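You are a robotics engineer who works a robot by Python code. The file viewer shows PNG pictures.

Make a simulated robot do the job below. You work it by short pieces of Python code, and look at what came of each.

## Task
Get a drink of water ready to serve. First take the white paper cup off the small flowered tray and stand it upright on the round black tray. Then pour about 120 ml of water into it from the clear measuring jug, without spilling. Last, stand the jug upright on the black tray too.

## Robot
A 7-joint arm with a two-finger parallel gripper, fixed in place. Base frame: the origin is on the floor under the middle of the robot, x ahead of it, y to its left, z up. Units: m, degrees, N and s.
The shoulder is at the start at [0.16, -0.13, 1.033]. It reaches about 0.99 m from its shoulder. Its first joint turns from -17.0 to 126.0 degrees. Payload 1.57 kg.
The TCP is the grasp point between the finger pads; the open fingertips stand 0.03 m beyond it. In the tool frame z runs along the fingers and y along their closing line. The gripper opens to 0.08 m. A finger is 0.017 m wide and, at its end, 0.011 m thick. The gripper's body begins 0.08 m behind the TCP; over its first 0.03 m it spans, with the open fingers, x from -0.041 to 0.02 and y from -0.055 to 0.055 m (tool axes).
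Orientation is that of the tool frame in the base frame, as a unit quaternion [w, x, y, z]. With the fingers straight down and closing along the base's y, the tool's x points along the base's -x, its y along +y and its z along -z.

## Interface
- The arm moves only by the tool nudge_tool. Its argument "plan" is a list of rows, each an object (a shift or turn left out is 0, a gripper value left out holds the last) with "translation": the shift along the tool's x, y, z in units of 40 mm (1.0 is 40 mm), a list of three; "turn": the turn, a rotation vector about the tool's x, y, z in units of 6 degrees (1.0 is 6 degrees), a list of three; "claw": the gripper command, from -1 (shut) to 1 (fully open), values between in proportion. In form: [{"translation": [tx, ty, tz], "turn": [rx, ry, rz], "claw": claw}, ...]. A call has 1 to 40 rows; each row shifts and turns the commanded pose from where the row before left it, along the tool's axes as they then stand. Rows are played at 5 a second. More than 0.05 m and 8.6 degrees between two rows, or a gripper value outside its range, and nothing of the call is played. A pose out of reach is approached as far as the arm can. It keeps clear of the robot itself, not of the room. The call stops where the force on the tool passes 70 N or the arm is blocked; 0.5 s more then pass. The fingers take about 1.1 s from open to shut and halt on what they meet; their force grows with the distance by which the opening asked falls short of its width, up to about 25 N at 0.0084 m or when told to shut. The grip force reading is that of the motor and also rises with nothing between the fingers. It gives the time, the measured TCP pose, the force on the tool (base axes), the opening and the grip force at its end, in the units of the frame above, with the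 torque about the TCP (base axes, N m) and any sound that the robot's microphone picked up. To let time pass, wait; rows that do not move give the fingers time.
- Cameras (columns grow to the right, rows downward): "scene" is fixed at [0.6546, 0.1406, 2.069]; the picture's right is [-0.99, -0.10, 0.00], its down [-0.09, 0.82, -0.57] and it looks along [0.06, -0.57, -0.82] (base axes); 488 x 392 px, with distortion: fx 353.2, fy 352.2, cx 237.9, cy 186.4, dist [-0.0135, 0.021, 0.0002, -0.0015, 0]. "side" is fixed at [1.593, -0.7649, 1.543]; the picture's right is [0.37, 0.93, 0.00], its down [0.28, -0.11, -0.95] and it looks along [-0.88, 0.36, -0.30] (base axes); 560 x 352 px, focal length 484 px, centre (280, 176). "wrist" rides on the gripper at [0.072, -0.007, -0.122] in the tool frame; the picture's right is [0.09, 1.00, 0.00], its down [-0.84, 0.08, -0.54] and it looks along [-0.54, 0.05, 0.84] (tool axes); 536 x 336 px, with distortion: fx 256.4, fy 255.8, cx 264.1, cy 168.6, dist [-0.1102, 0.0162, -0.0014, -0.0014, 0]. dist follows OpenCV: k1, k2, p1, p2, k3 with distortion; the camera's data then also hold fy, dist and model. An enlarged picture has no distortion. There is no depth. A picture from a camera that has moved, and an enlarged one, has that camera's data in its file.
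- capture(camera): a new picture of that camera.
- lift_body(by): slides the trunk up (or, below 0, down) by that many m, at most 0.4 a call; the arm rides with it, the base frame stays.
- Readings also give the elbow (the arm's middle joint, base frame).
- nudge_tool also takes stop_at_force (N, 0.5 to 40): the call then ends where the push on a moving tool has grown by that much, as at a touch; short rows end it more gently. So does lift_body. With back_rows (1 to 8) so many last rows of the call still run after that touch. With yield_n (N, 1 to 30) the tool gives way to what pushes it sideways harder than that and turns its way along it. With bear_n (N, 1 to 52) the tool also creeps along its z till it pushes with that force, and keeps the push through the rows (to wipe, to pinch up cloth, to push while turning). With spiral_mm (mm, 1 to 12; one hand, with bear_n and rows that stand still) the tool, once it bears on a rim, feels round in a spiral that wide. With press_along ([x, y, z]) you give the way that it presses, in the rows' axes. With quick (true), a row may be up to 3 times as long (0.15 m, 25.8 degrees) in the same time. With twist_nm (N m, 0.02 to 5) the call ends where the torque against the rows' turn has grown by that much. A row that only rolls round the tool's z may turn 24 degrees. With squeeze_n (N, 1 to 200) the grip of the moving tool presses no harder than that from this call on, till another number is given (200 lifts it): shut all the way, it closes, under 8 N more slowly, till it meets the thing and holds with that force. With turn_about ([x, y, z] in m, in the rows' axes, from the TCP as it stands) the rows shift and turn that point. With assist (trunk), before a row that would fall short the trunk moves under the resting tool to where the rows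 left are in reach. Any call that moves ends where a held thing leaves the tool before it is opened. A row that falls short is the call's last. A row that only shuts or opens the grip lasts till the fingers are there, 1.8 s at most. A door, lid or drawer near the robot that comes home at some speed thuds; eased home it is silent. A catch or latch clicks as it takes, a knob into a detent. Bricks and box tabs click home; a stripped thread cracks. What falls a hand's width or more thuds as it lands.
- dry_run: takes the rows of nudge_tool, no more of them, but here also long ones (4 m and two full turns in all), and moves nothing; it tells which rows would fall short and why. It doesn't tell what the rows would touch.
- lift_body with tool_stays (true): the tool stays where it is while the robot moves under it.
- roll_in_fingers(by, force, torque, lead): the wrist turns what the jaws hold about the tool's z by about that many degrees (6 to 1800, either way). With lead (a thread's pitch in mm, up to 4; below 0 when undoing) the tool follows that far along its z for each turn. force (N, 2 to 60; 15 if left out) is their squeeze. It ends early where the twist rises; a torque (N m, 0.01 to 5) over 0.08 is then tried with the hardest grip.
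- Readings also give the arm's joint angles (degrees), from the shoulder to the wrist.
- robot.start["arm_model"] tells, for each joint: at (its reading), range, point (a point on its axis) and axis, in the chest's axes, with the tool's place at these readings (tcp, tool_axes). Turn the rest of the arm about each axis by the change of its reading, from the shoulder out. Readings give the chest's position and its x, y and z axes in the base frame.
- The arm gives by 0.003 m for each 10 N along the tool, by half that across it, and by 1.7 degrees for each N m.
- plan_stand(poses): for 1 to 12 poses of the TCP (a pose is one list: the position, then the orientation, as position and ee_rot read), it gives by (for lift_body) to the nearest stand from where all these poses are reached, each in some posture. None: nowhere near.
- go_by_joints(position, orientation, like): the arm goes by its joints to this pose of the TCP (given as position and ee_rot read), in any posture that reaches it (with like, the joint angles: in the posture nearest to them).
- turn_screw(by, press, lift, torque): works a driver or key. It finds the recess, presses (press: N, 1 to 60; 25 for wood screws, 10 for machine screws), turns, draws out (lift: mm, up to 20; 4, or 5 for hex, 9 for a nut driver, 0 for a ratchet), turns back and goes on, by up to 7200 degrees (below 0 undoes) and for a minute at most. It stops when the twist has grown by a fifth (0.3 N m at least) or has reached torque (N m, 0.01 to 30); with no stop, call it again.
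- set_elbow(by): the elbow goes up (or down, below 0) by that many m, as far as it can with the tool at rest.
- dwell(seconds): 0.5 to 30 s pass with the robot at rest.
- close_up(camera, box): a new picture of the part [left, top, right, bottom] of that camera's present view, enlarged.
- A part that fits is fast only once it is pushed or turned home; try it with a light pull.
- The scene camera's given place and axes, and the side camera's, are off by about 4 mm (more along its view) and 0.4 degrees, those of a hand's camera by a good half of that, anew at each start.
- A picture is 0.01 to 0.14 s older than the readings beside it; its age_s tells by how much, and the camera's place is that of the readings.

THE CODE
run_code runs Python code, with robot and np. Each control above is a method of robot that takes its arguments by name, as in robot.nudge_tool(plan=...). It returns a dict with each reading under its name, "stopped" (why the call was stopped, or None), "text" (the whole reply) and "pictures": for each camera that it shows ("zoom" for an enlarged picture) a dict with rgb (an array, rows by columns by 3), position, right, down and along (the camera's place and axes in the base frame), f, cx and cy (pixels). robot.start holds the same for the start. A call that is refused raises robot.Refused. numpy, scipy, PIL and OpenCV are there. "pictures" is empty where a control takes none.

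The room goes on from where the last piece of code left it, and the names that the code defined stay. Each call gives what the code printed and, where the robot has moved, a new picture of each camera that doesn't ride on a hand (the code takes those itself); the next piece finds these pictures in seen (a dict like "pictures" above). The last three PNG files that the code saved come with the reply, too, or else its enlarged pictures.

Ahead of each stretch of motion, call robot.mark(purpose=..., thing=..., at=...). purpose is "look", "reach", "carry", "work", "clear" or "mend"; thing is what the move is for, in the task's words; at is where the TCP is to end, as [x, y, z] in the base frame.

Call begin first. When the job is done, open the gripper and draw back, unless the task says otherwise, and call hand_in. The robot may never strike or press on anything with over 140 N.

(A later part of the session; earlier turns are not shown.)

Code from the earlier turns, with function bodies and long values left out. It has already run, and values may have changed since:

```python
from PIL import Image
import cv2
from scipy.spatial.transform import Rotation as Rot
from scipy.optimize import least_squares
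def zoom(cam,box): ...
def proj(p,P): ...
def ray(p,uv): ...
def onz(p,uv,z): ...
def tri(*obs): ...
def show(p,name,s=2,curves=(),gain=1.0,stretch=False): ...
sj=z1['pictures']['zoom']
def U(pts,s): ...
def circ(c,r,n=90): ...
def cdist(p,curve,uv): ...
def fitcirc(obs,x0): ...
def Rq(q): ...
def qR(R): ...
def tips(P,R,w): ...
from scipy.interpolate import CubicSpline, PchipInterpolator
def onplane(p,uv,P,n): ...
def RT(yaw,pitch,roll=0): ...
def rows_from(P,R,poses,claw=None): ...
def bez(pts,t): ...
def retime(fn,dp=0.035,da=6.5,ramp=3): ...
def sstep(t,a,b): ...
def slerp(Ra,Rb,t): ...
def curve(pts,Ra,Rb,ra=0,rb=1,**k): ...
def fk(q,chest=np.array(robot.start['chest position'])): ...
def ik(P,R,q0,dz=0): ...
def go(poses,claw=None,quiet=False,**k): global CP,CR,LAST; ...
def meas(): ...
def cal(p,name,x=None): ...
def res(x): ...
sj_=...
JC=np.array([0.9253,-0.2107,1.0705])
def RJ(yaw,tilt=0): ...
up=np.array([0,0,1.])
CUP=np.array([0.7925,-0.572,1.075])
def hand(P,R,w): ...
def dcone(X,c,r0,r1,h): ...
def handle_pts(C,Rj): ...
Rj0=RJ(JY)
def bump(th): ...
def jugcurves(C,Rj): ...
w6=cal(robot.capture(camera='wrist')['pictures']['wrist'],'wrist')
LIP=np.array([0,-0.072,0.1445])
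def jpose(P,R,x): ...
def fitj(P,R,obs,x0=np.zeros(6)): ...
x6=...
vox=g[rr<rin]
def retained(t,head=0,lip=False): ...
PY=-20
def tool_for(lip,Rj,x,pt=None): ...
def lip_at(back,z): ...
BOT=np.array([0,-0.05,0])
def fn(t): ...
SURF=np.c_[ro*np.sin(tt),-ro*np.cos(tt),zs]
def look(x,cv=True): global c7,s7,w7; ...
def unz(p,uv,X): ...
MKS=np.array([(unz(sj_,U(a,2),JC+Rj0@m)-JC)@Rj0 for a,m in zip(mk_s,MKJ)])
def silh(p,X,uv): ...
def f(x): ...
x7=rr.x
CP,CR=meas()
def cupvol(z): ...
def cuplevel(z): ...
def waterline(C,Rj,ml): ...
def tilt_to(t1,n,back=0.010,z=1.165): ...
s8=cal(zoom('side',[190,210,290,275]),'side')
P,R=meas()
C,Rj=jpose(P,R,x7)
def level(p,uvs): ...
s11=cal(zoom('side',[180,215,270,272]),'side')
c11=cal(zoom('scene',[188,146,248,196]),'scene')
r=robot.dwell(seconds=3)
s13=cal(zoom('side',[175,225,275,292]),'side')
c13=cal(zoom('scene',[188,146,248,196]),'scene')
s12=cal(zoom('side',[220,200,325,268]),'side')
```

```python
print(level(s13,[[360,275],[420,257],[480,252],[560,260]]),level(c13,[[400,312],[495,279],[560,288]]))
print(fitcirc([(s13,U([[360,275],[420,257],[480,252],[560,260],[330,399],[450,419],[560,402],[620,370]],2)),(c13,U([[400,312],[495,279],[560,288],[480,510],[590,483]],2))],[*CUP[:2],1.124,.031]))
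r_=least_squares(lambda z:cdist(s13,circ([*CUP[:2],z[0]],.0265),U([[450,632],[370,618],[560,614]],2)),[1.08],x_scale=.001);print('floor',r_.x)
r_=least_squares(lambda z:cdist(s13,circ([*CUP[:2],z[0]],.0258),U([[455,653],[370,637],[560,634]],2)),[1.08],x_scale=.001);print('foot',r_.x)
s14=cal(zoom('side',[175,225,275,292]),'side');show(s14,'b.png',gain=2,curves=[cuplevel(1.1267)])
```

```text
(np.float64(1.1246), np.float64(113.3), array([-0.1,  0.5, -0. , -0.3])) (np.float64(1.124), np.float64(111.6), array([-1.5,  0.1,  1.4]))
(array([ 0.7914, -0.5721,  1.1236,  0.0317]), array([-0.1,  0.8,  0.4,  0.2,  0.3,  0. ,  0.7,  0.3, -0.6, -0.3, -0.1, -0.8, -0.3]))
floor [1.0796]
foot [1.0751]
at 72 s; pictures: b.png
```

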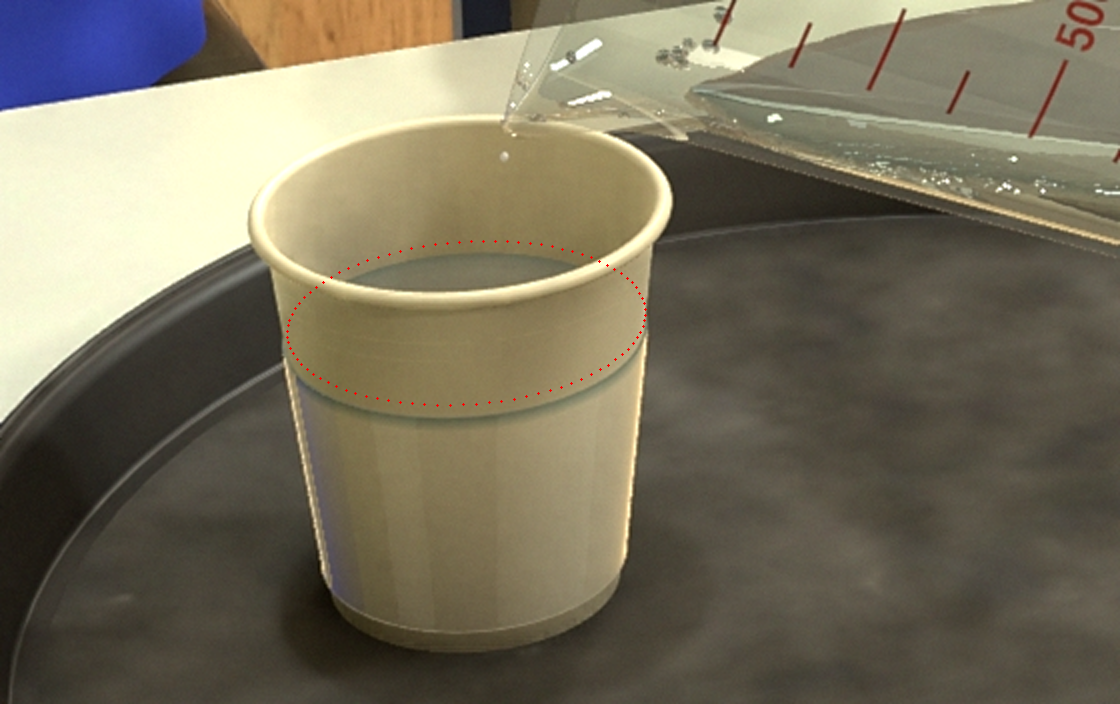

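```python
r=tilt_to(69.9,3,z=1.163)
r=robot.dwell(seconds=4);LAST=r;print(r['time'],r['mean force'])
P,R=meas();C,Rj=jpose(P,R,x7);print('pred',Rot.from_matrix(Rj).as_euler('ZYX',degrees=True).round(2),C+Rj@LIP)
s14=cal(zoom('side',[175,225,275,292]),'side');show(s14,'b.png',gain=2,curves=[cuplevel(1.1267)])
```

```text
err mm [-1.6302 -0.696   0.8051] deg [-0.15 -0.21  0.11] stopped None
76.8 [-0.03, -0.02, -2.81]
pred [-19.89  -0.25  69.83] [ 0.7948 -0.5639  1.164 ]
at 77 s; pictures: scene, side, b.png
```

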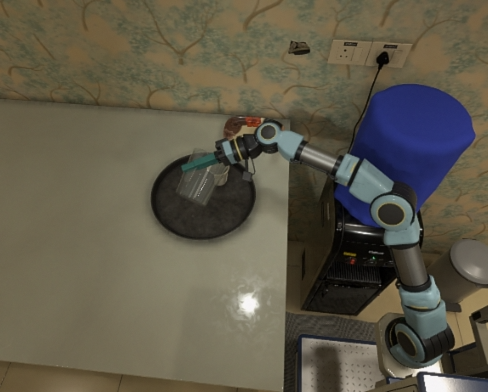

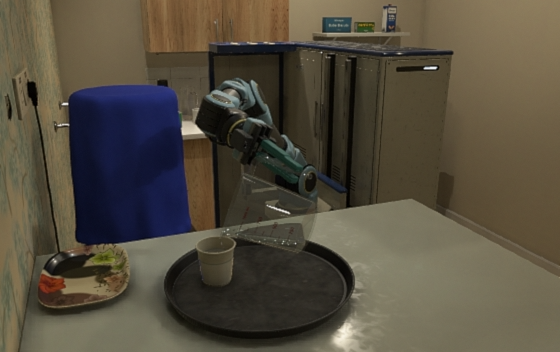

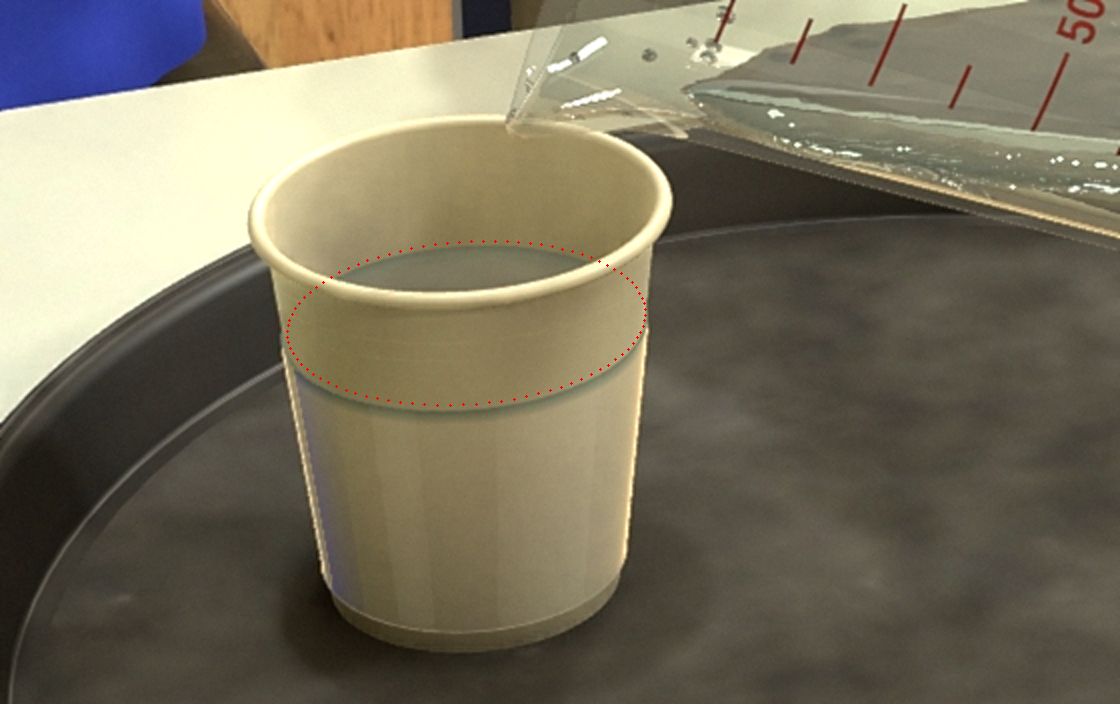

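```python
CP,CR=meas();C,Rjs=jpose(CP,CR,x7);t0=Rot.from_matrix(Rjs).as_euler('ZYX',degrees=True)[2]
JF=np.array([0.853,-0.445,1.075]);xm=(x6+x7)/2
keyt=[0,15,35,52,61,t0]
b52=lip_at(0.016,1.184)+RJ(PY,52)@(BOT-LIP);b61=lip_at(0.010,1.171)+RJ(PY,61)@(BOT-LIP);bf=JF+RJ(PY)@BOT+up*0.014
keyb=np.array([bf,bf+(b52-bf)*[.35,.35,.5],bf+(b52-bf)*[.78,.78,.8],b52,b61,C+Rjs@BOT])
B=PchipInterpolator(keyt,keyb)
n=24;u=np.arange(1,n+1)/n;u=u*u*(3-2*u)
path=[tool_for(B(t0*(1-s)),RJ(PY,t0*(1-s)),x7+(xm-x7)*s,BOT) for s in u]
chk=[]
for (p,r_),s in zip(path,u):
    C_,R_=jpose(p,r_,x7+(xm-x7)*s);X=C_+SURF@R_.T;chk.append([t0*(1-s),X[:,2].min(),dcone(X,CUP,.026,.037,.075),*p])
chk=np.array(chk);print(chk[::2])
d=robot.dry_run(plan=rows_from(CP,CR,path))['text'];print(d)
if 'every row' in d and chk[:,2].min()>0.011 and chk[:,1].min()>1.087:
    robot.mark(purpose='carry',thing='clear measuring jug',at=(path[-1][0]-up*.014).tolist())
    r=go(path)
    P,R=meas();C,Rj=jpose(P,R,xm);print('pred',Rot.from_matrix(Rj).as_euler('ZYX',degrees=True).round(2),C)
    s15=cal(zoom('side',[185,195,365,315]),'side');show(s15,'a.png',gain=2,curves=jugcurves(C,Rj))
    c15=cal(zoom('scene',[145,148,260,245]),'scene');show(c15,'b.png',gain=1.8,curves=jugcurves(C,Rj))
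    w15=cal(robot.capture(camera='wrist')['pictures']['wrist'],'wrist');show(w15,'c.png',gain=1.5)
```

```text
[[69.4754  1.1342  0.0137  0.8385 -0.4495  1.2978]
 [66.8285  1.129   0.0152  0.8409 -0.4439  1.2935]
 [61.9995  1.1214  0.0187  0.8451 -0.4334  1.2864]
 [55.4732  1.1146  0.0244  0.8505 -0.4184  1.2785]
 [47.7346  1.1108  0.0337  0.8571 -0.4017  1.2708]
 [39.2687  1.1088  0.0433  0.8644 -0.3863  1.2612]
 [30.5603  1.1064  0.0498  0.8712 -0.3735  1.2475]
 [22.0943  1.1037  0.052   0.8769 -0.3651  1.2308]
 [14.3557  1.1004  0.052   0.8813 -0.3598  1.2123]
 [ 7.8295  1.096   0.051   0.8845 -0.3568  1.1935]
 [ 3.0005  1.0918  0.0499  0.8865 -0.3558  1.1779]
 [ 0.3536  1.0893  0.0494  0.8875 -0.3557  1.1689]]
every row is in reach
time: 85.8
position: [0.8881, -0.3547, 1.1687]
ee_rot: [0.397, 0.155, 0.899, -0.097]
force: [0.7, 0.5, -3.8]
wrist_torque: [0.24, -0.05, 0.02]
grip_width: 0.01
grasp_force: 25.5
joint angles: [16.9, 30.5, 2.4, 72.2, -14.6, 30.1, 13.6]
elbow: [0.3893, -0.1988, 1.3585]
joints allow a turn about the tool's z of: [200.0, -210.0]
trunk travel left (down, up): [-0.608, 0.182]
chest position: [0.1613, -0.0005, 1.0319]
chest axes: [[1.0, 0.0, -0.0007], [0.0, 1.0, 0.0001], [0.0007, -0.0001, 1.0]]
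err mm [0.5267 1.0405 1.0717] deg [-0.19 -0.18  0.11] stopped None
pred [-19.89  -0.24  -0.12] [ 0.8539 -0.4443  1.0903]
at 86 s; pictures: scene, side, a.png, b.png, c.png
```

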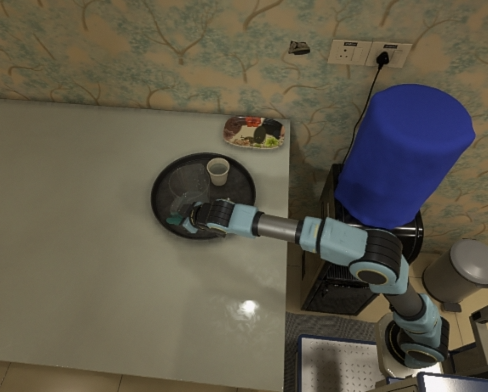

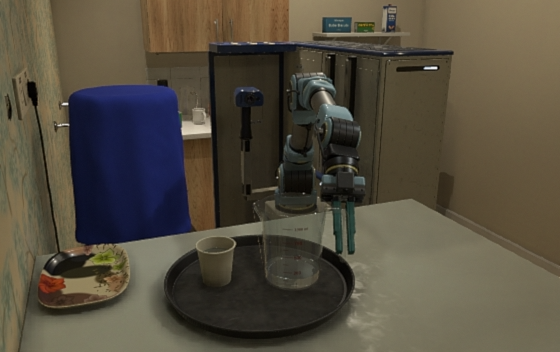

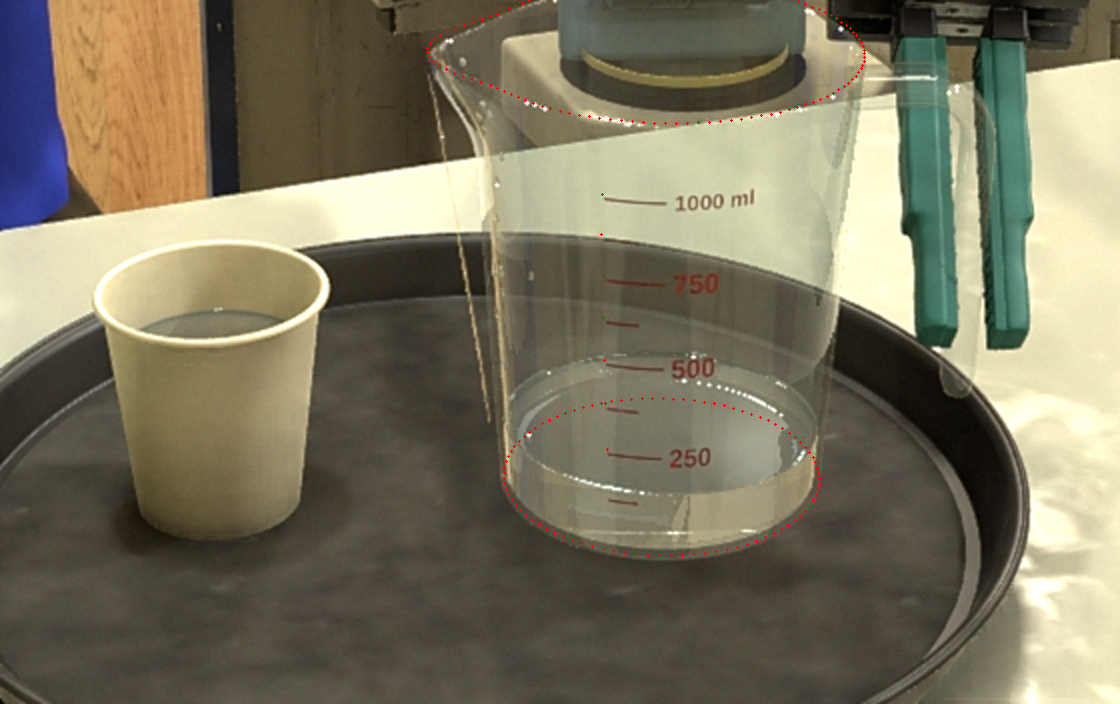

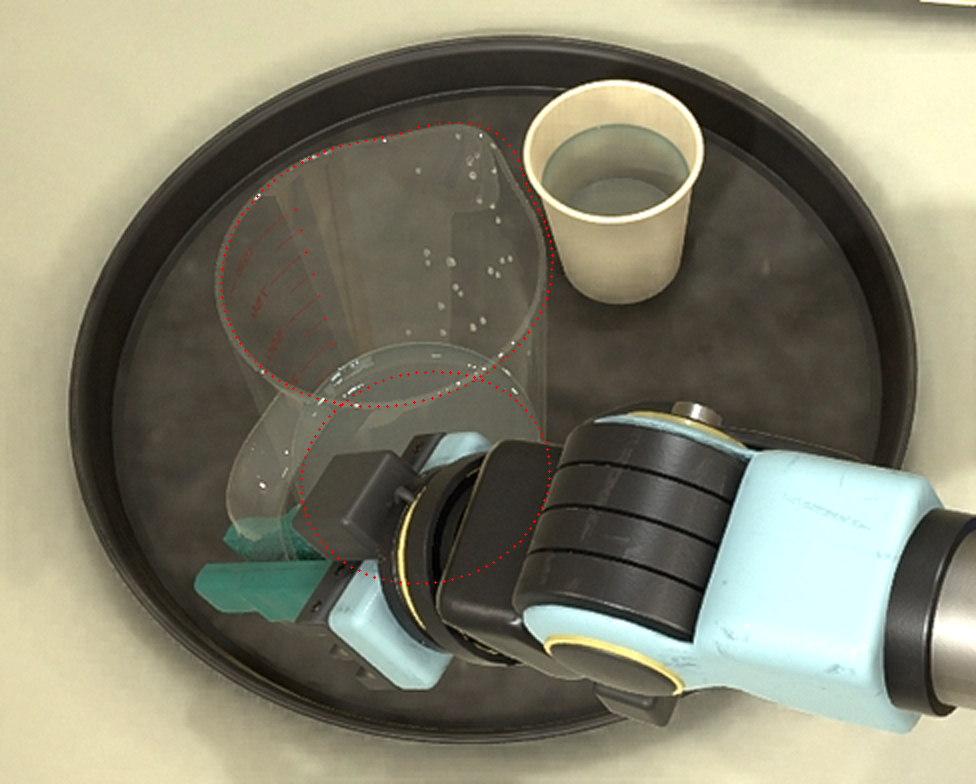

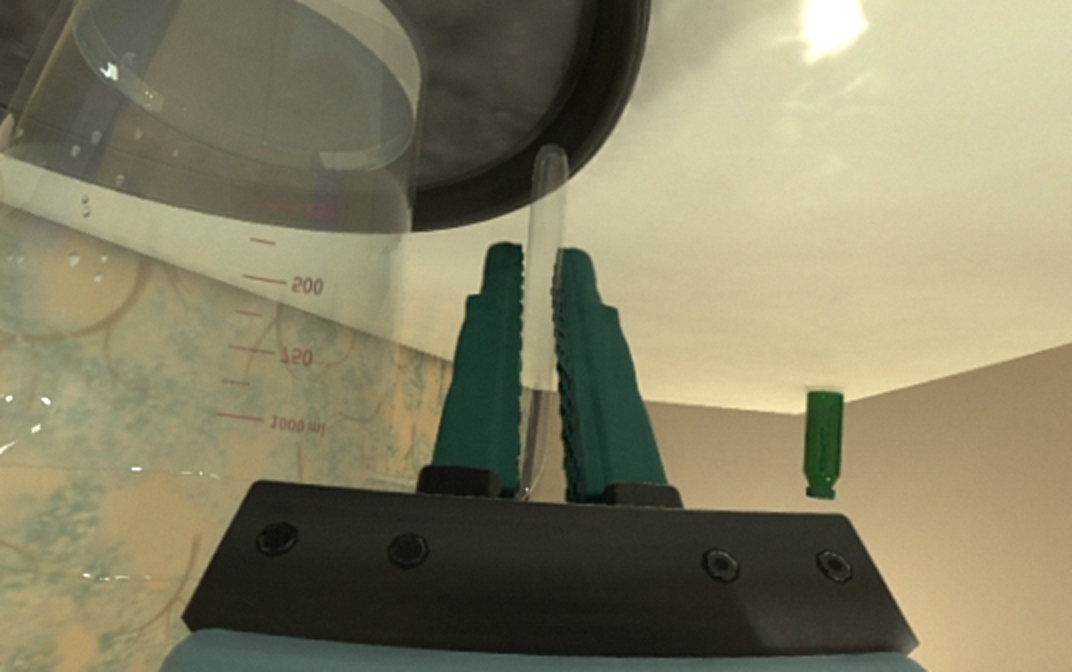

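```python
s16=cal(zoom('side',[230,195,350,300]),'side');show(s16,'a.png',gain=2)
s17=cal(zoom('side',[245,240,338,298]),'side');show(s17,'b.png',gain=2)
c16=cal(zoom('scene',[188,146,248,196]),'scene');show(c16,'c.png',gain=1.5,curves=[cuplevel(1.1267)])
```

```text
at 86 s; pictures: a.png, b.png, c.png
```

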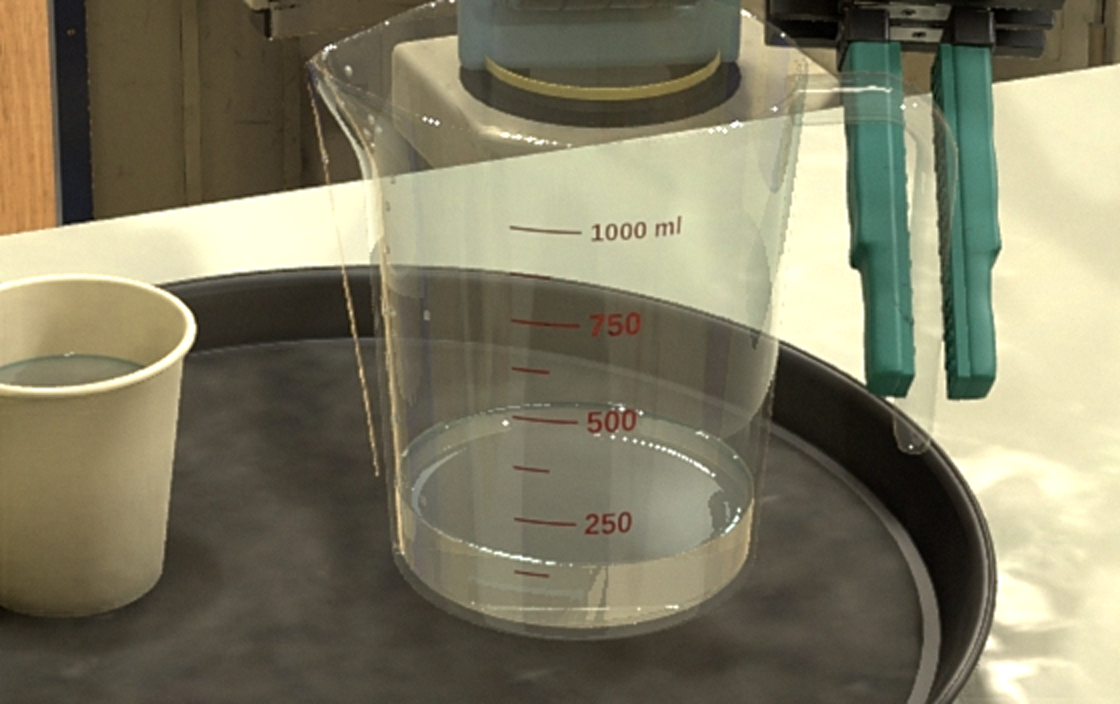

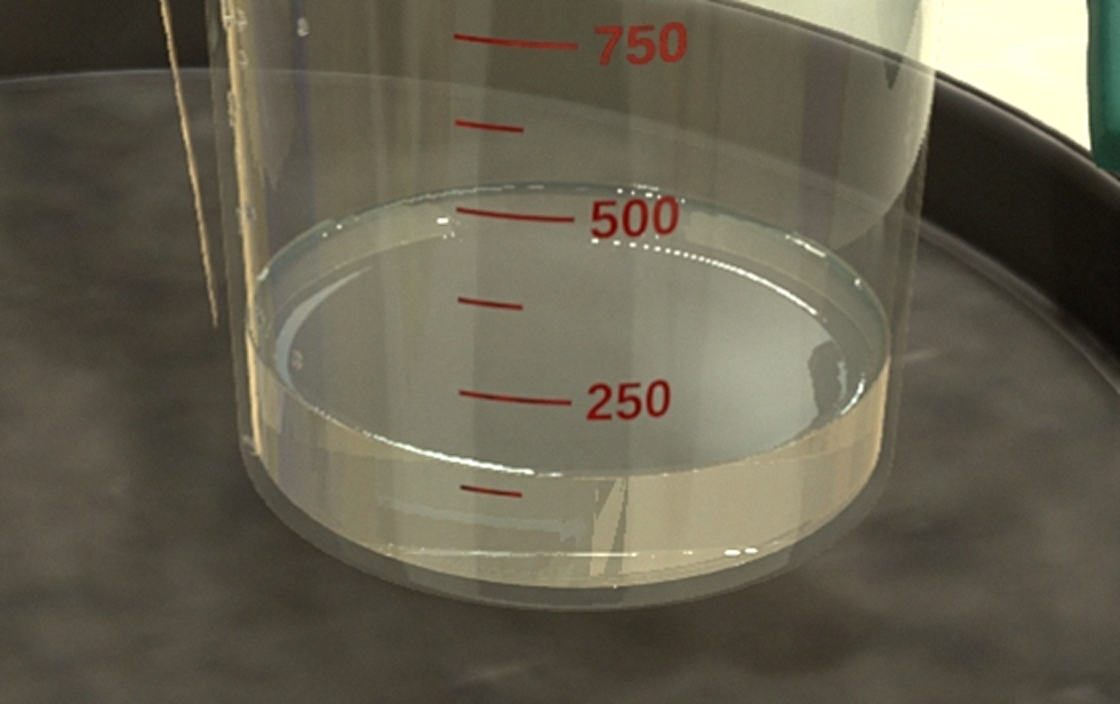

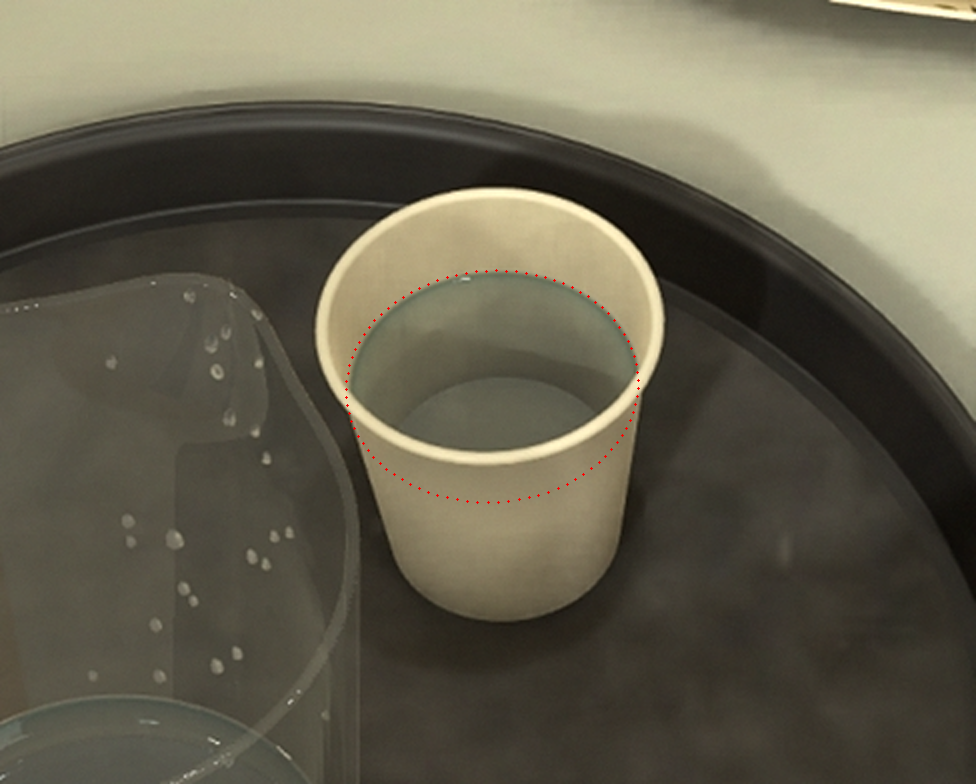

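```python
P,R=meas()
def f(x):
    C,Rj=jpose(P,R,x);X=C+SURF@Rj.T
    o=[(x[3:]-xm[3:])/2,(x[:3]-xm[:3])/0.7,(proj(s16,C+MKS@Rj.T)-U([[510,227],[511,273],[512,320],[512,368],[513,417],[514,467],[515,519]],2)).ravel(),
       cdist(s17,C+circ([0,0,0],.05,200)@Rj.T,U([[300,545],[420,595],[570,610],[720,595],[850,535]],2))/2,
       cdist(c15,jugcurves(C,Rj)[0][:-1],U([[217,265],[260,193],[235,345],[380,408],[500,365],[550,270],[470,123]],2))]
    return np.concatenate(o)
rr=least_squares(f,xm);x8=rr.x;C,Rj=jpose(P,R,x8);print(x8,rr.fun.round(1),Rot.from_matrix(Rj).as_euler('ZYX',degrees=True),C)
uvw=U([[246,320],[330,228],[440,192],[560,182],[700,197],[820,248],[891,345],[830,430],[720,468],[600,478],[450,466],[330,423]],2)
def fw(x): return cdist(s17,circ(C+Rj@[0,x[2],x[0]],x[1],200),uvw)
rw=least_squares(fw,[.02,.049,0],x_scale=.001);print('now',rw.x,rw.fun.round(1),(vox[:,2]<rw.x[0]).sum()/1000)
uv0=U([[344,467],[460,415],[667,512],[570,567],[400,537],[400,423],[560,430],[630,465]],2)
rw0=least_squares(lambda x:cdist(sj_,circ(JC+Rj0@[0,x[2],x[0]],x[1],200),uv0),[.035,.05,0],x_scale=.001);print('start',rw0.x,rw0.fun.round(1),(vox[:,2]<rw0.x[0]).sum()/1000)
print(MKS)
im=sj['rgb'][195:340,160:345].astype(float)*2;Image.fromarray(cv2.resize(np.clip(im,0,255).astype(np.uint8),None,fx=6,fy=6,interpolation=cv2.INTER_CUBIC)).save('a.png')
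w16=cal(zoom('wrist',[10,0,230,140]),'wrist');show(w16,'b.png',gain=2)
show(s17,'c.png',gain=2,curves=[circ(C+Rj@[0,rw.x[2],rw.x[0]],rw.x[1])]+jugcurves(C,Rj))
r=robot.dwell(seconds=2);LAST=r;print(r['text'])
```

```text
[ 1.8233 -0.5016  1.3785 -0.1097 -1.4862  0.1189] [ 0.1  0.1 -0.9 -0.5 -0.5  1.   0.3 -0.2 -0.2 -0.  -0.1 -0.3  0.1  0.1 -0.2  0.  -0.3  0.1 -0.3  0.3  1.3  0.6 -0.7 -0.4 -0.2  1.3 -0.5  0.8 -0.3
  1.   0.7  0.8] [-19.2034  -0.5638  -0.4649] [ 0.8556 -0.4453  1.0889]
now [0.0206 0.0485 0.0002] [ 4.   0.4 -0.8 -1.8 -1.7 -3.   2.5  3.1 -0.3 -3.3 -2.9 -2.3] 129.448
start [ 0.0346  0.0506 -0.0007] [-1.   1.2  0.   0.2  0.9  0.5  0.7 -1.2] 236.919
[[ 0.0554 -0.0217  0.1207]
 [ 0.0547 -0.0215  0.1078]
 [ 0.0539 -0.021   0.0947]
 [ 0.0531 -0.0207  0.0807]
 [ 0.0523 -0.0205  0.0666]
 [ 0.0513 -0.02    0.0519]
 [ 0.0503 -0.0196  0.0363]]
time: 87.8
position: [0.8881, -0.3544, 1.1687]
ee_rot: [0.396, 0.155, 0.9, -0.096]
force: [-0.5, 0.5, -2.6]
mean force: [0.09, -0.13, -2.96]
wrist_torque: [0.25, -0.11, -0.01]
grip_width: 0.01
grasp_force: 25.2
joint angles: [16.9, 30.5, 2.5, 72.2, -14.5, 30.1, 13.6]
elbow: [0.3887, -0.1994, 1.361]
trunk travel left (down, up): [-0.608, 0.182]
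chest position: [0.1613, -0.0005, 1.0319]
chest axes: [[1.0, 0.0, -0.0007], [0.0, 1.0, 0.0001], [0.0007, -0.0001, 1.0]]
at 88 s; pictures: scene, side, a.png, b.png, c.png
```

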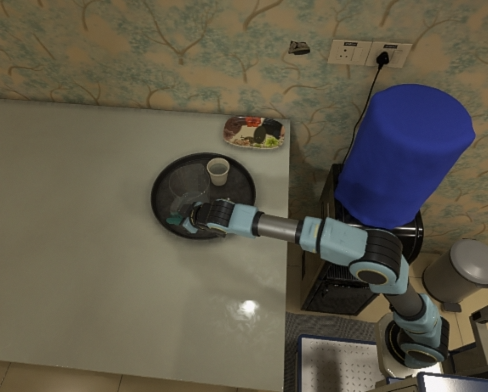

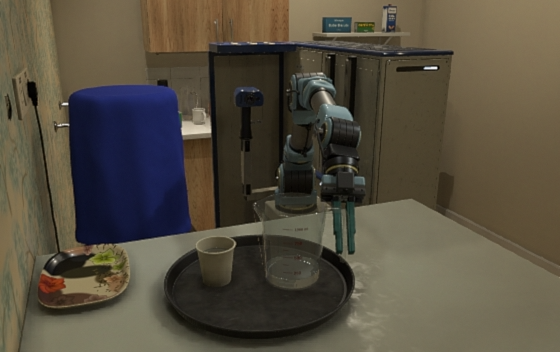

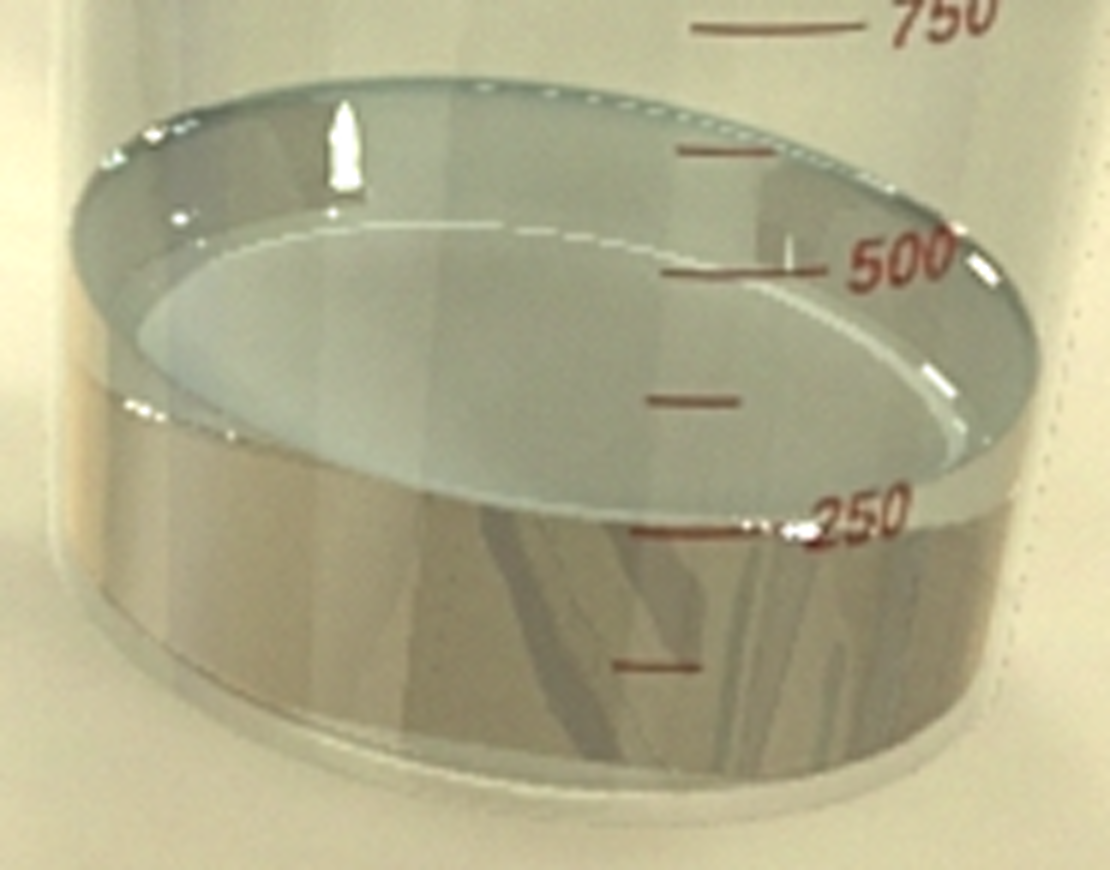

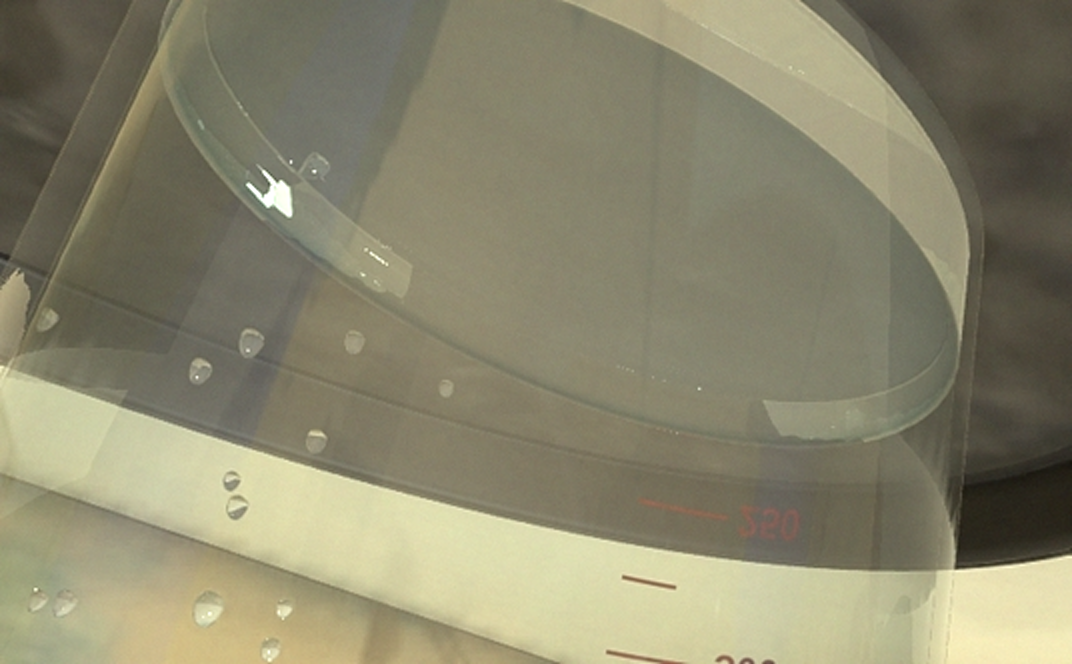

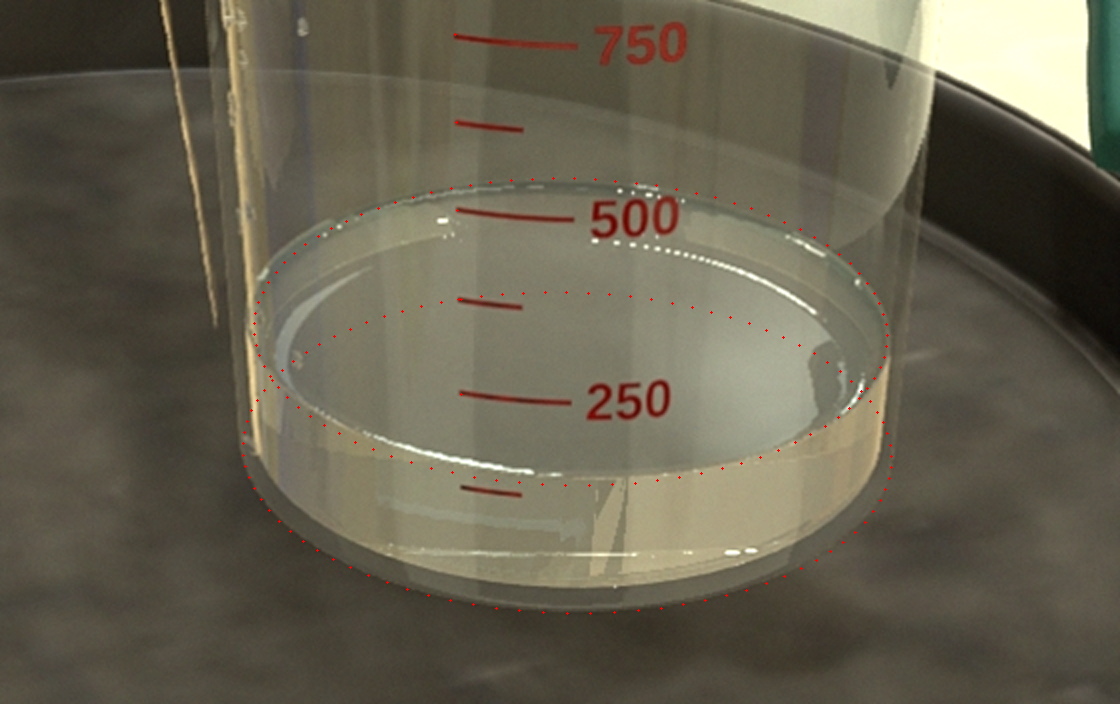

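```python
s18=cal(zoom('side',[245,240,338,298]),'side');show(s18,'a.png',gain=2,curves=[circ(C+Rj@[0,0,.0206],.0491)])
w17=cal(robot.capture(camera='wrist')['pictures']['wrist'],'wrist')
def crop(p,box,s,g):
    im=p['rgb'][box[1]:box[3],box[0]:box[2]].astype(float)*g
    return cv2.resize(np.clip(im,0,255).astype(np.uint8),None,fx=s,fy=s,interpolation=cv2.INTER_CUBIC)
Image.fromarray(np.vstack([crop(w6,[0,0,220,150],5,1.6),crop(w17,[0,0,220,150],5,2)])).save('b.png')
s19=cal(zoom('side',[175,225,275,292]),'side');show(s19,'c.png',gain=2,curves=[cuplevel(1.1267),cuplevel(1.0805),cuplevel(1.105)])
```

```text
at 88 s; pictures: a.png, b.png, c.png
```

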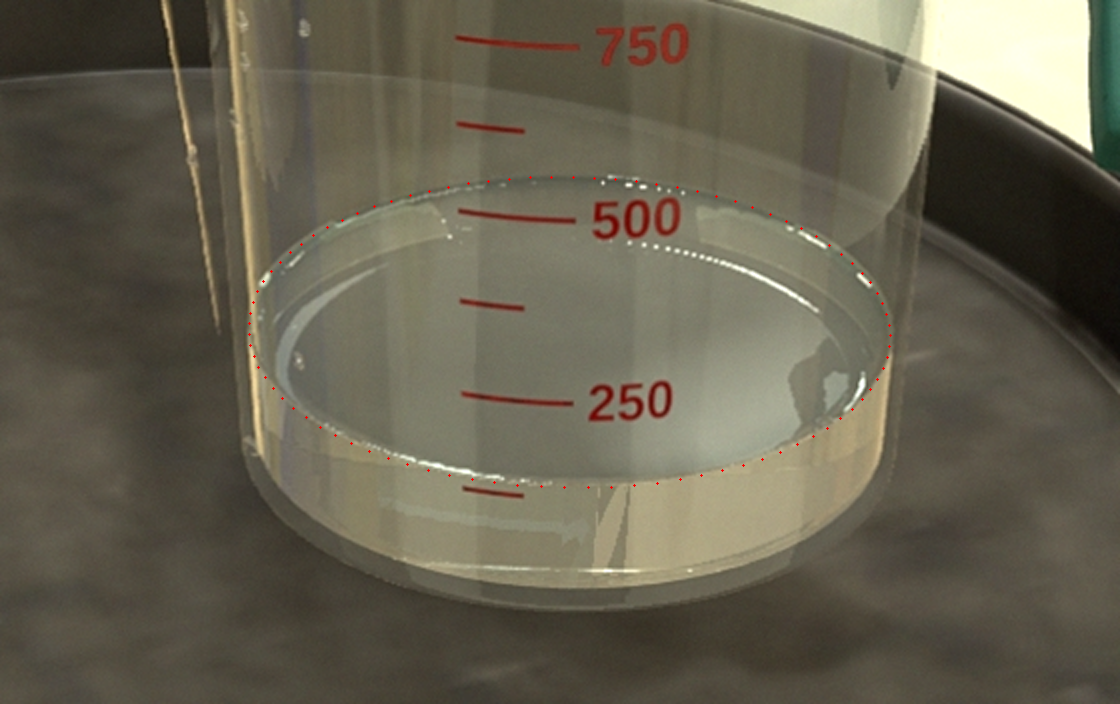

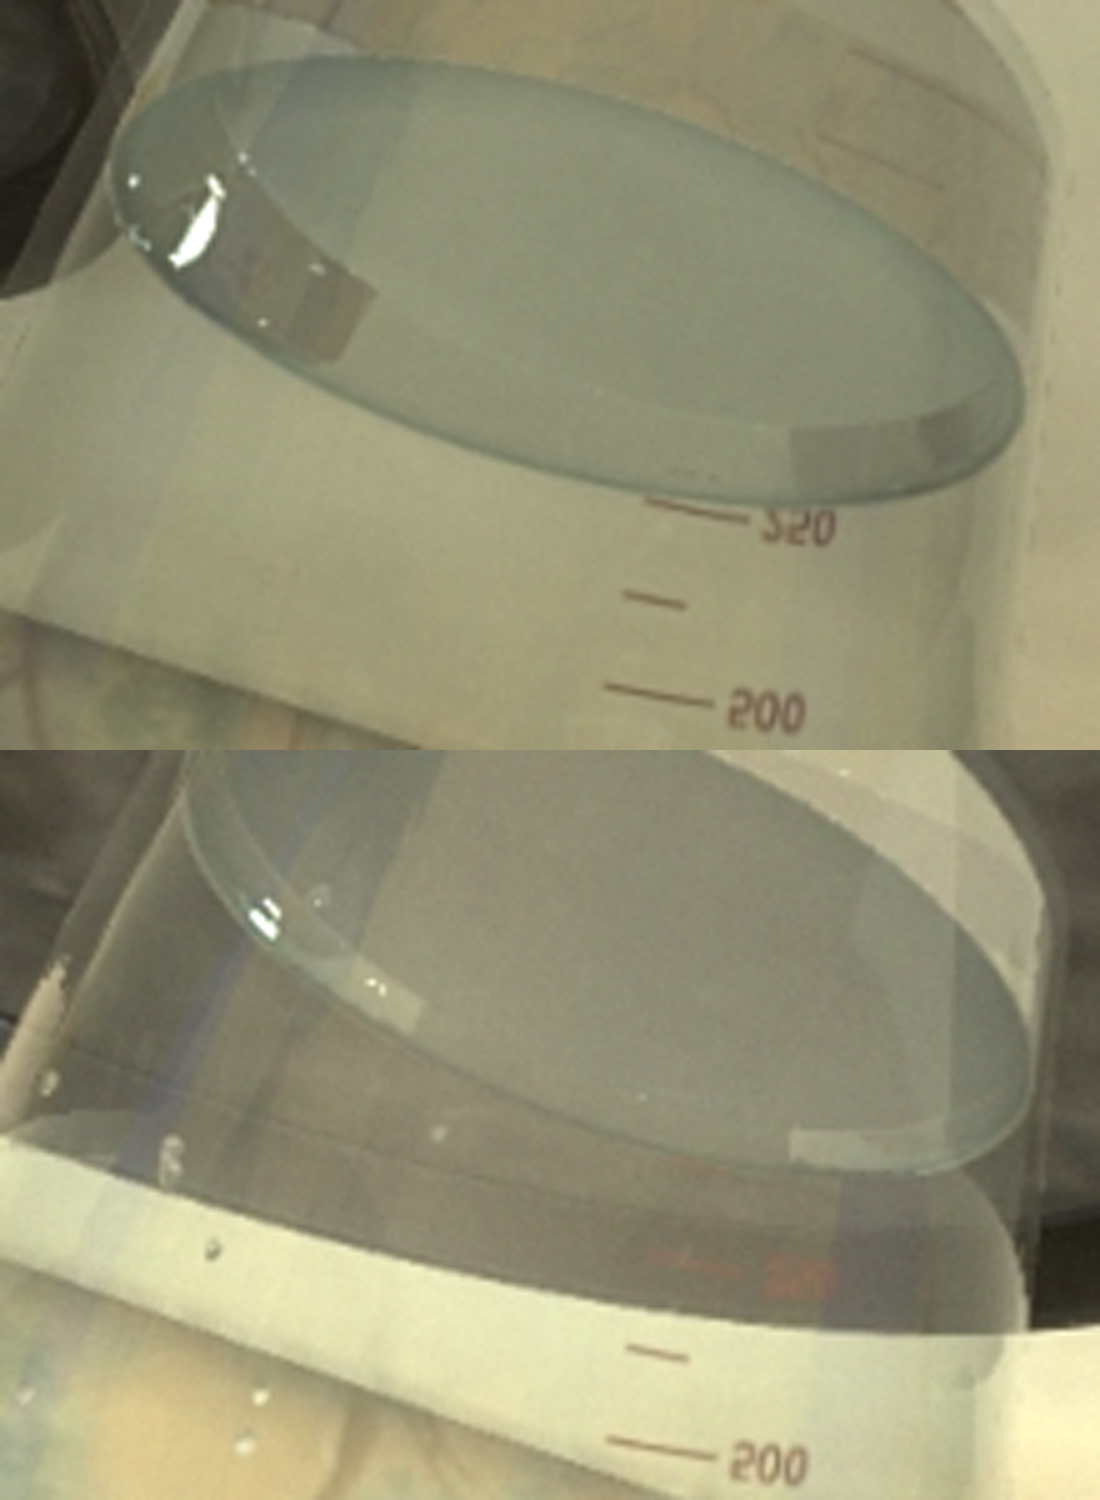

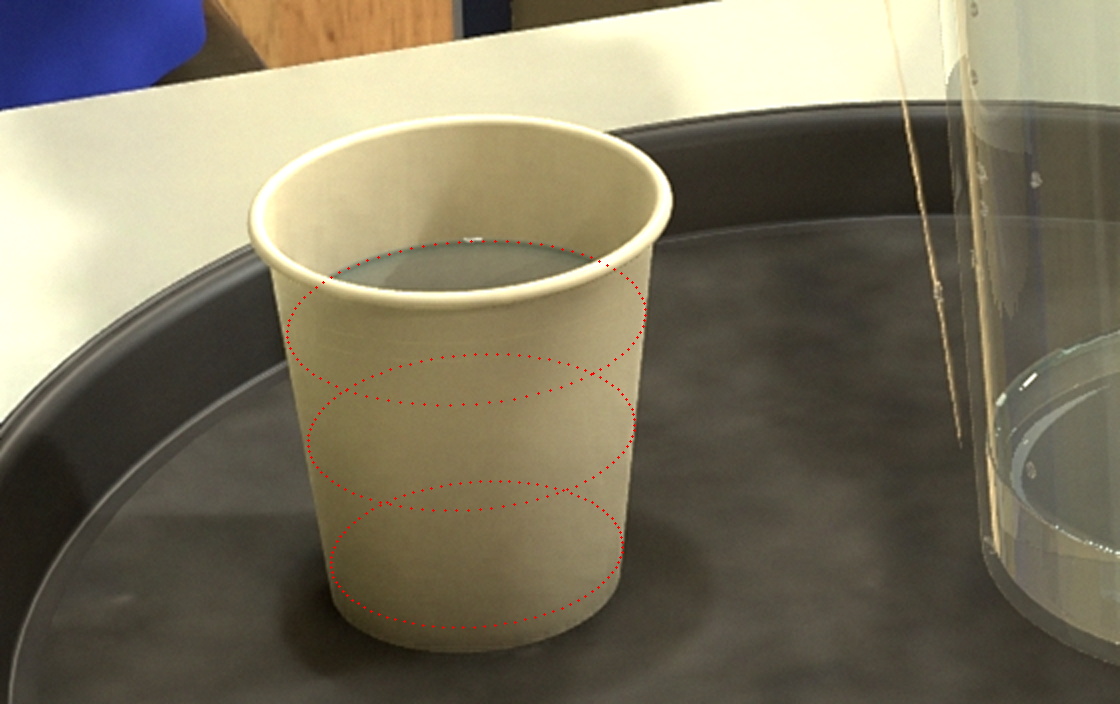

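```python
CP,CR=meas();C,Rj=jpose(CP,CR,x8)
pe,re=tool_for(np.array([C[0],C[1],1.0735]),RJ(-19.2,0),x8,np.zeros(3))
robot.mark(purpose='carry',thing='clear measuring jug',at=pe.tolist())
path=[(CP+(pe-CP)*s,slerp(CR,re,min(1,2*s))) for s in(.2,.42,.6,.73,.83,.91,.96,1)]
r=go(path,stop_at_force=4)
P,R=meas();C,Rj=jpose(P,R,x8);print(C,Rot.from_matrix(Rj).as_euler('ZYX',degrees=True))
s20=cal(zoom('side',[230,200,360,305]),'side');show(s20,'a.png',gain=2,curves=jugcurves(np.array([C[0],C[1],1.075]),RJ(-19.2)))
```

```text
time: 89.6
position: [0.8901, -0.3559, 1.1559]
ee_rot: [0.393, 0.155, 0.901, -0.094]
force: [-0.8, 0.4, -0.9]
wrist_torque: [0.07, -0.09, 0.01]
grip_width: 0.01
grasp_force: 25.2
joint angles: [17.0, 31.2, 2.4, 73.2, -14.4, 28.8, 13.8]
elbow: [0.3923, -0.1977, 1.357]
joints allow a turn about the tool's z of: [200.0, -210.0]
trunk travel left (down, up): [-0.608, 0.182]
chest position: [0.1612, -0.0004, 1.0319]
chest axes: [[1.0, 0.0, -0.0006], [0.0, 1.0, 0.0], [0.0006, 0.0, 1.0]]
err mm [ 1.5778 -0.7838  1.8672] deg [-0.22  0.07  0.12] stopped None
[ 0.8572 -0.446   1.0758] [-19.0769  -0.0066  -0.2321]
at 90 s; pictures: scene, side, a.png
```

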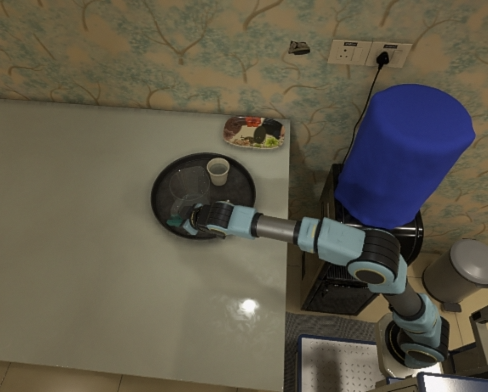

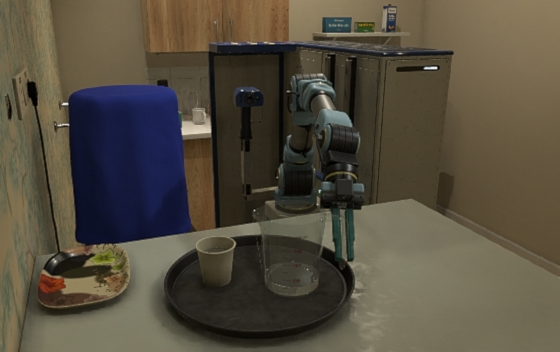

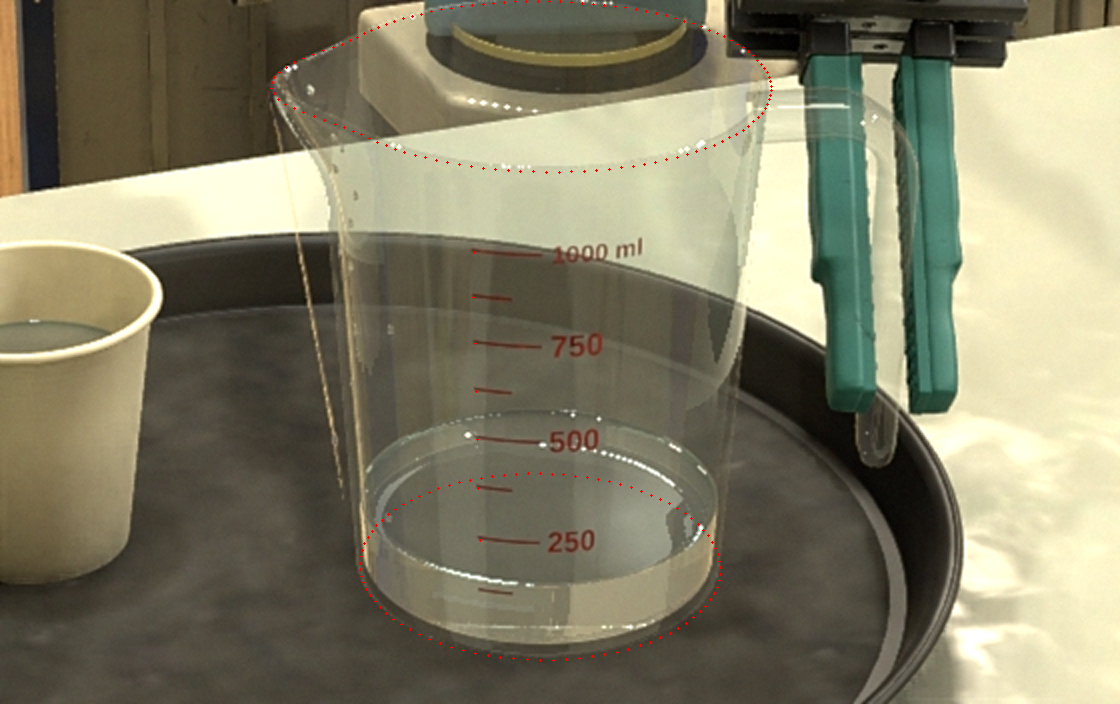

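```python
CP,CR=meas();z0=CR[:,2];JN=np.array([C[0],C[1],1.075])
E=CP-z0*0.22+CR[:,1]*0.05+up*0.02
robot.mark(purpose='clear',thing='clear measuring jug',at=E.tolist())
r=go([(CP,CR)],claw=-0.2,quiet=True);print(r['grip_width'])
path=curve([CP,CP-z0*.06,CP-z0*.12,CP-z0*.17,E],CR,CR,dp=0.028,ramp=3)
claws=[-0.2 if (CP-p)@z0<0.12 else 1 for p,_ in path]
cl=[round(dcone(hand(p,r_,(c+1)*.04),JN,.051,.061,.145),3) for (p,r_),c in zip(path,claws)];print(cl)
if r['grip_width']>0.028 and min(cl)>0.003:
    r=go(path,claws)
s21=cal(zoom('side',[155,195,365,345]),'side');show(s21,'a.png',gain=2)
c21=cal(zoom('scene',[140,145,268,248]),'scene');show(c21,'b.png',gain=1.8)
c22=cal(zoom('scene',[215,100,295,164]),'scene');show(c22,'c.png')
```

```text
err mm [ 0.3 -0.3 -1.7] deg [ 0.53  0.06 -0.02] stopped None
0.0318
[np.float64(0.007), np.float64(0.008), np.float64(0.011), np.float64(0.016), np.float64(0.024), np.float64(0.022), np.float64(0.047), np.float64(0.074), np.float64(0.101), np.float64(0.121), np.float64(0.134), np.float64(0.141)]
time: 93.5
position: [0.758, -0.2463, 1.3204]
ee_rot: [0.392, 0.156, 0.902, -0.092]
force: [-1.1, 0.3, 0.3]
wrist_torque: [0.02, 0.03, 0.01]
grip_width: 0.08
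grasp_force: 0.0
joint angles: [10.2, 7.4, 4.4, 81.7, -18.1, 46.1, 20.7]
elbow: [0.2513, -0.1442, 1.4265]
joints allow a turn about the tool's z of: [150.0, -200.0]
trunk travel left (down, up): [-0.608, 0.182]
chest position: [0.161, -0.0003, 1.0319]
chest axes: [[1.0, -0.0001, -0.0004], [0.0001, 1.0, -0.0002], [0.0004, 0.0002, 1.0]]
err mm [-0.2524 -1.2359 -1.2107] deg [ 0.28  0.1  -0.01] stopped None
at 94 s; pictures: scene, side, a.png, b.png, c.png
```

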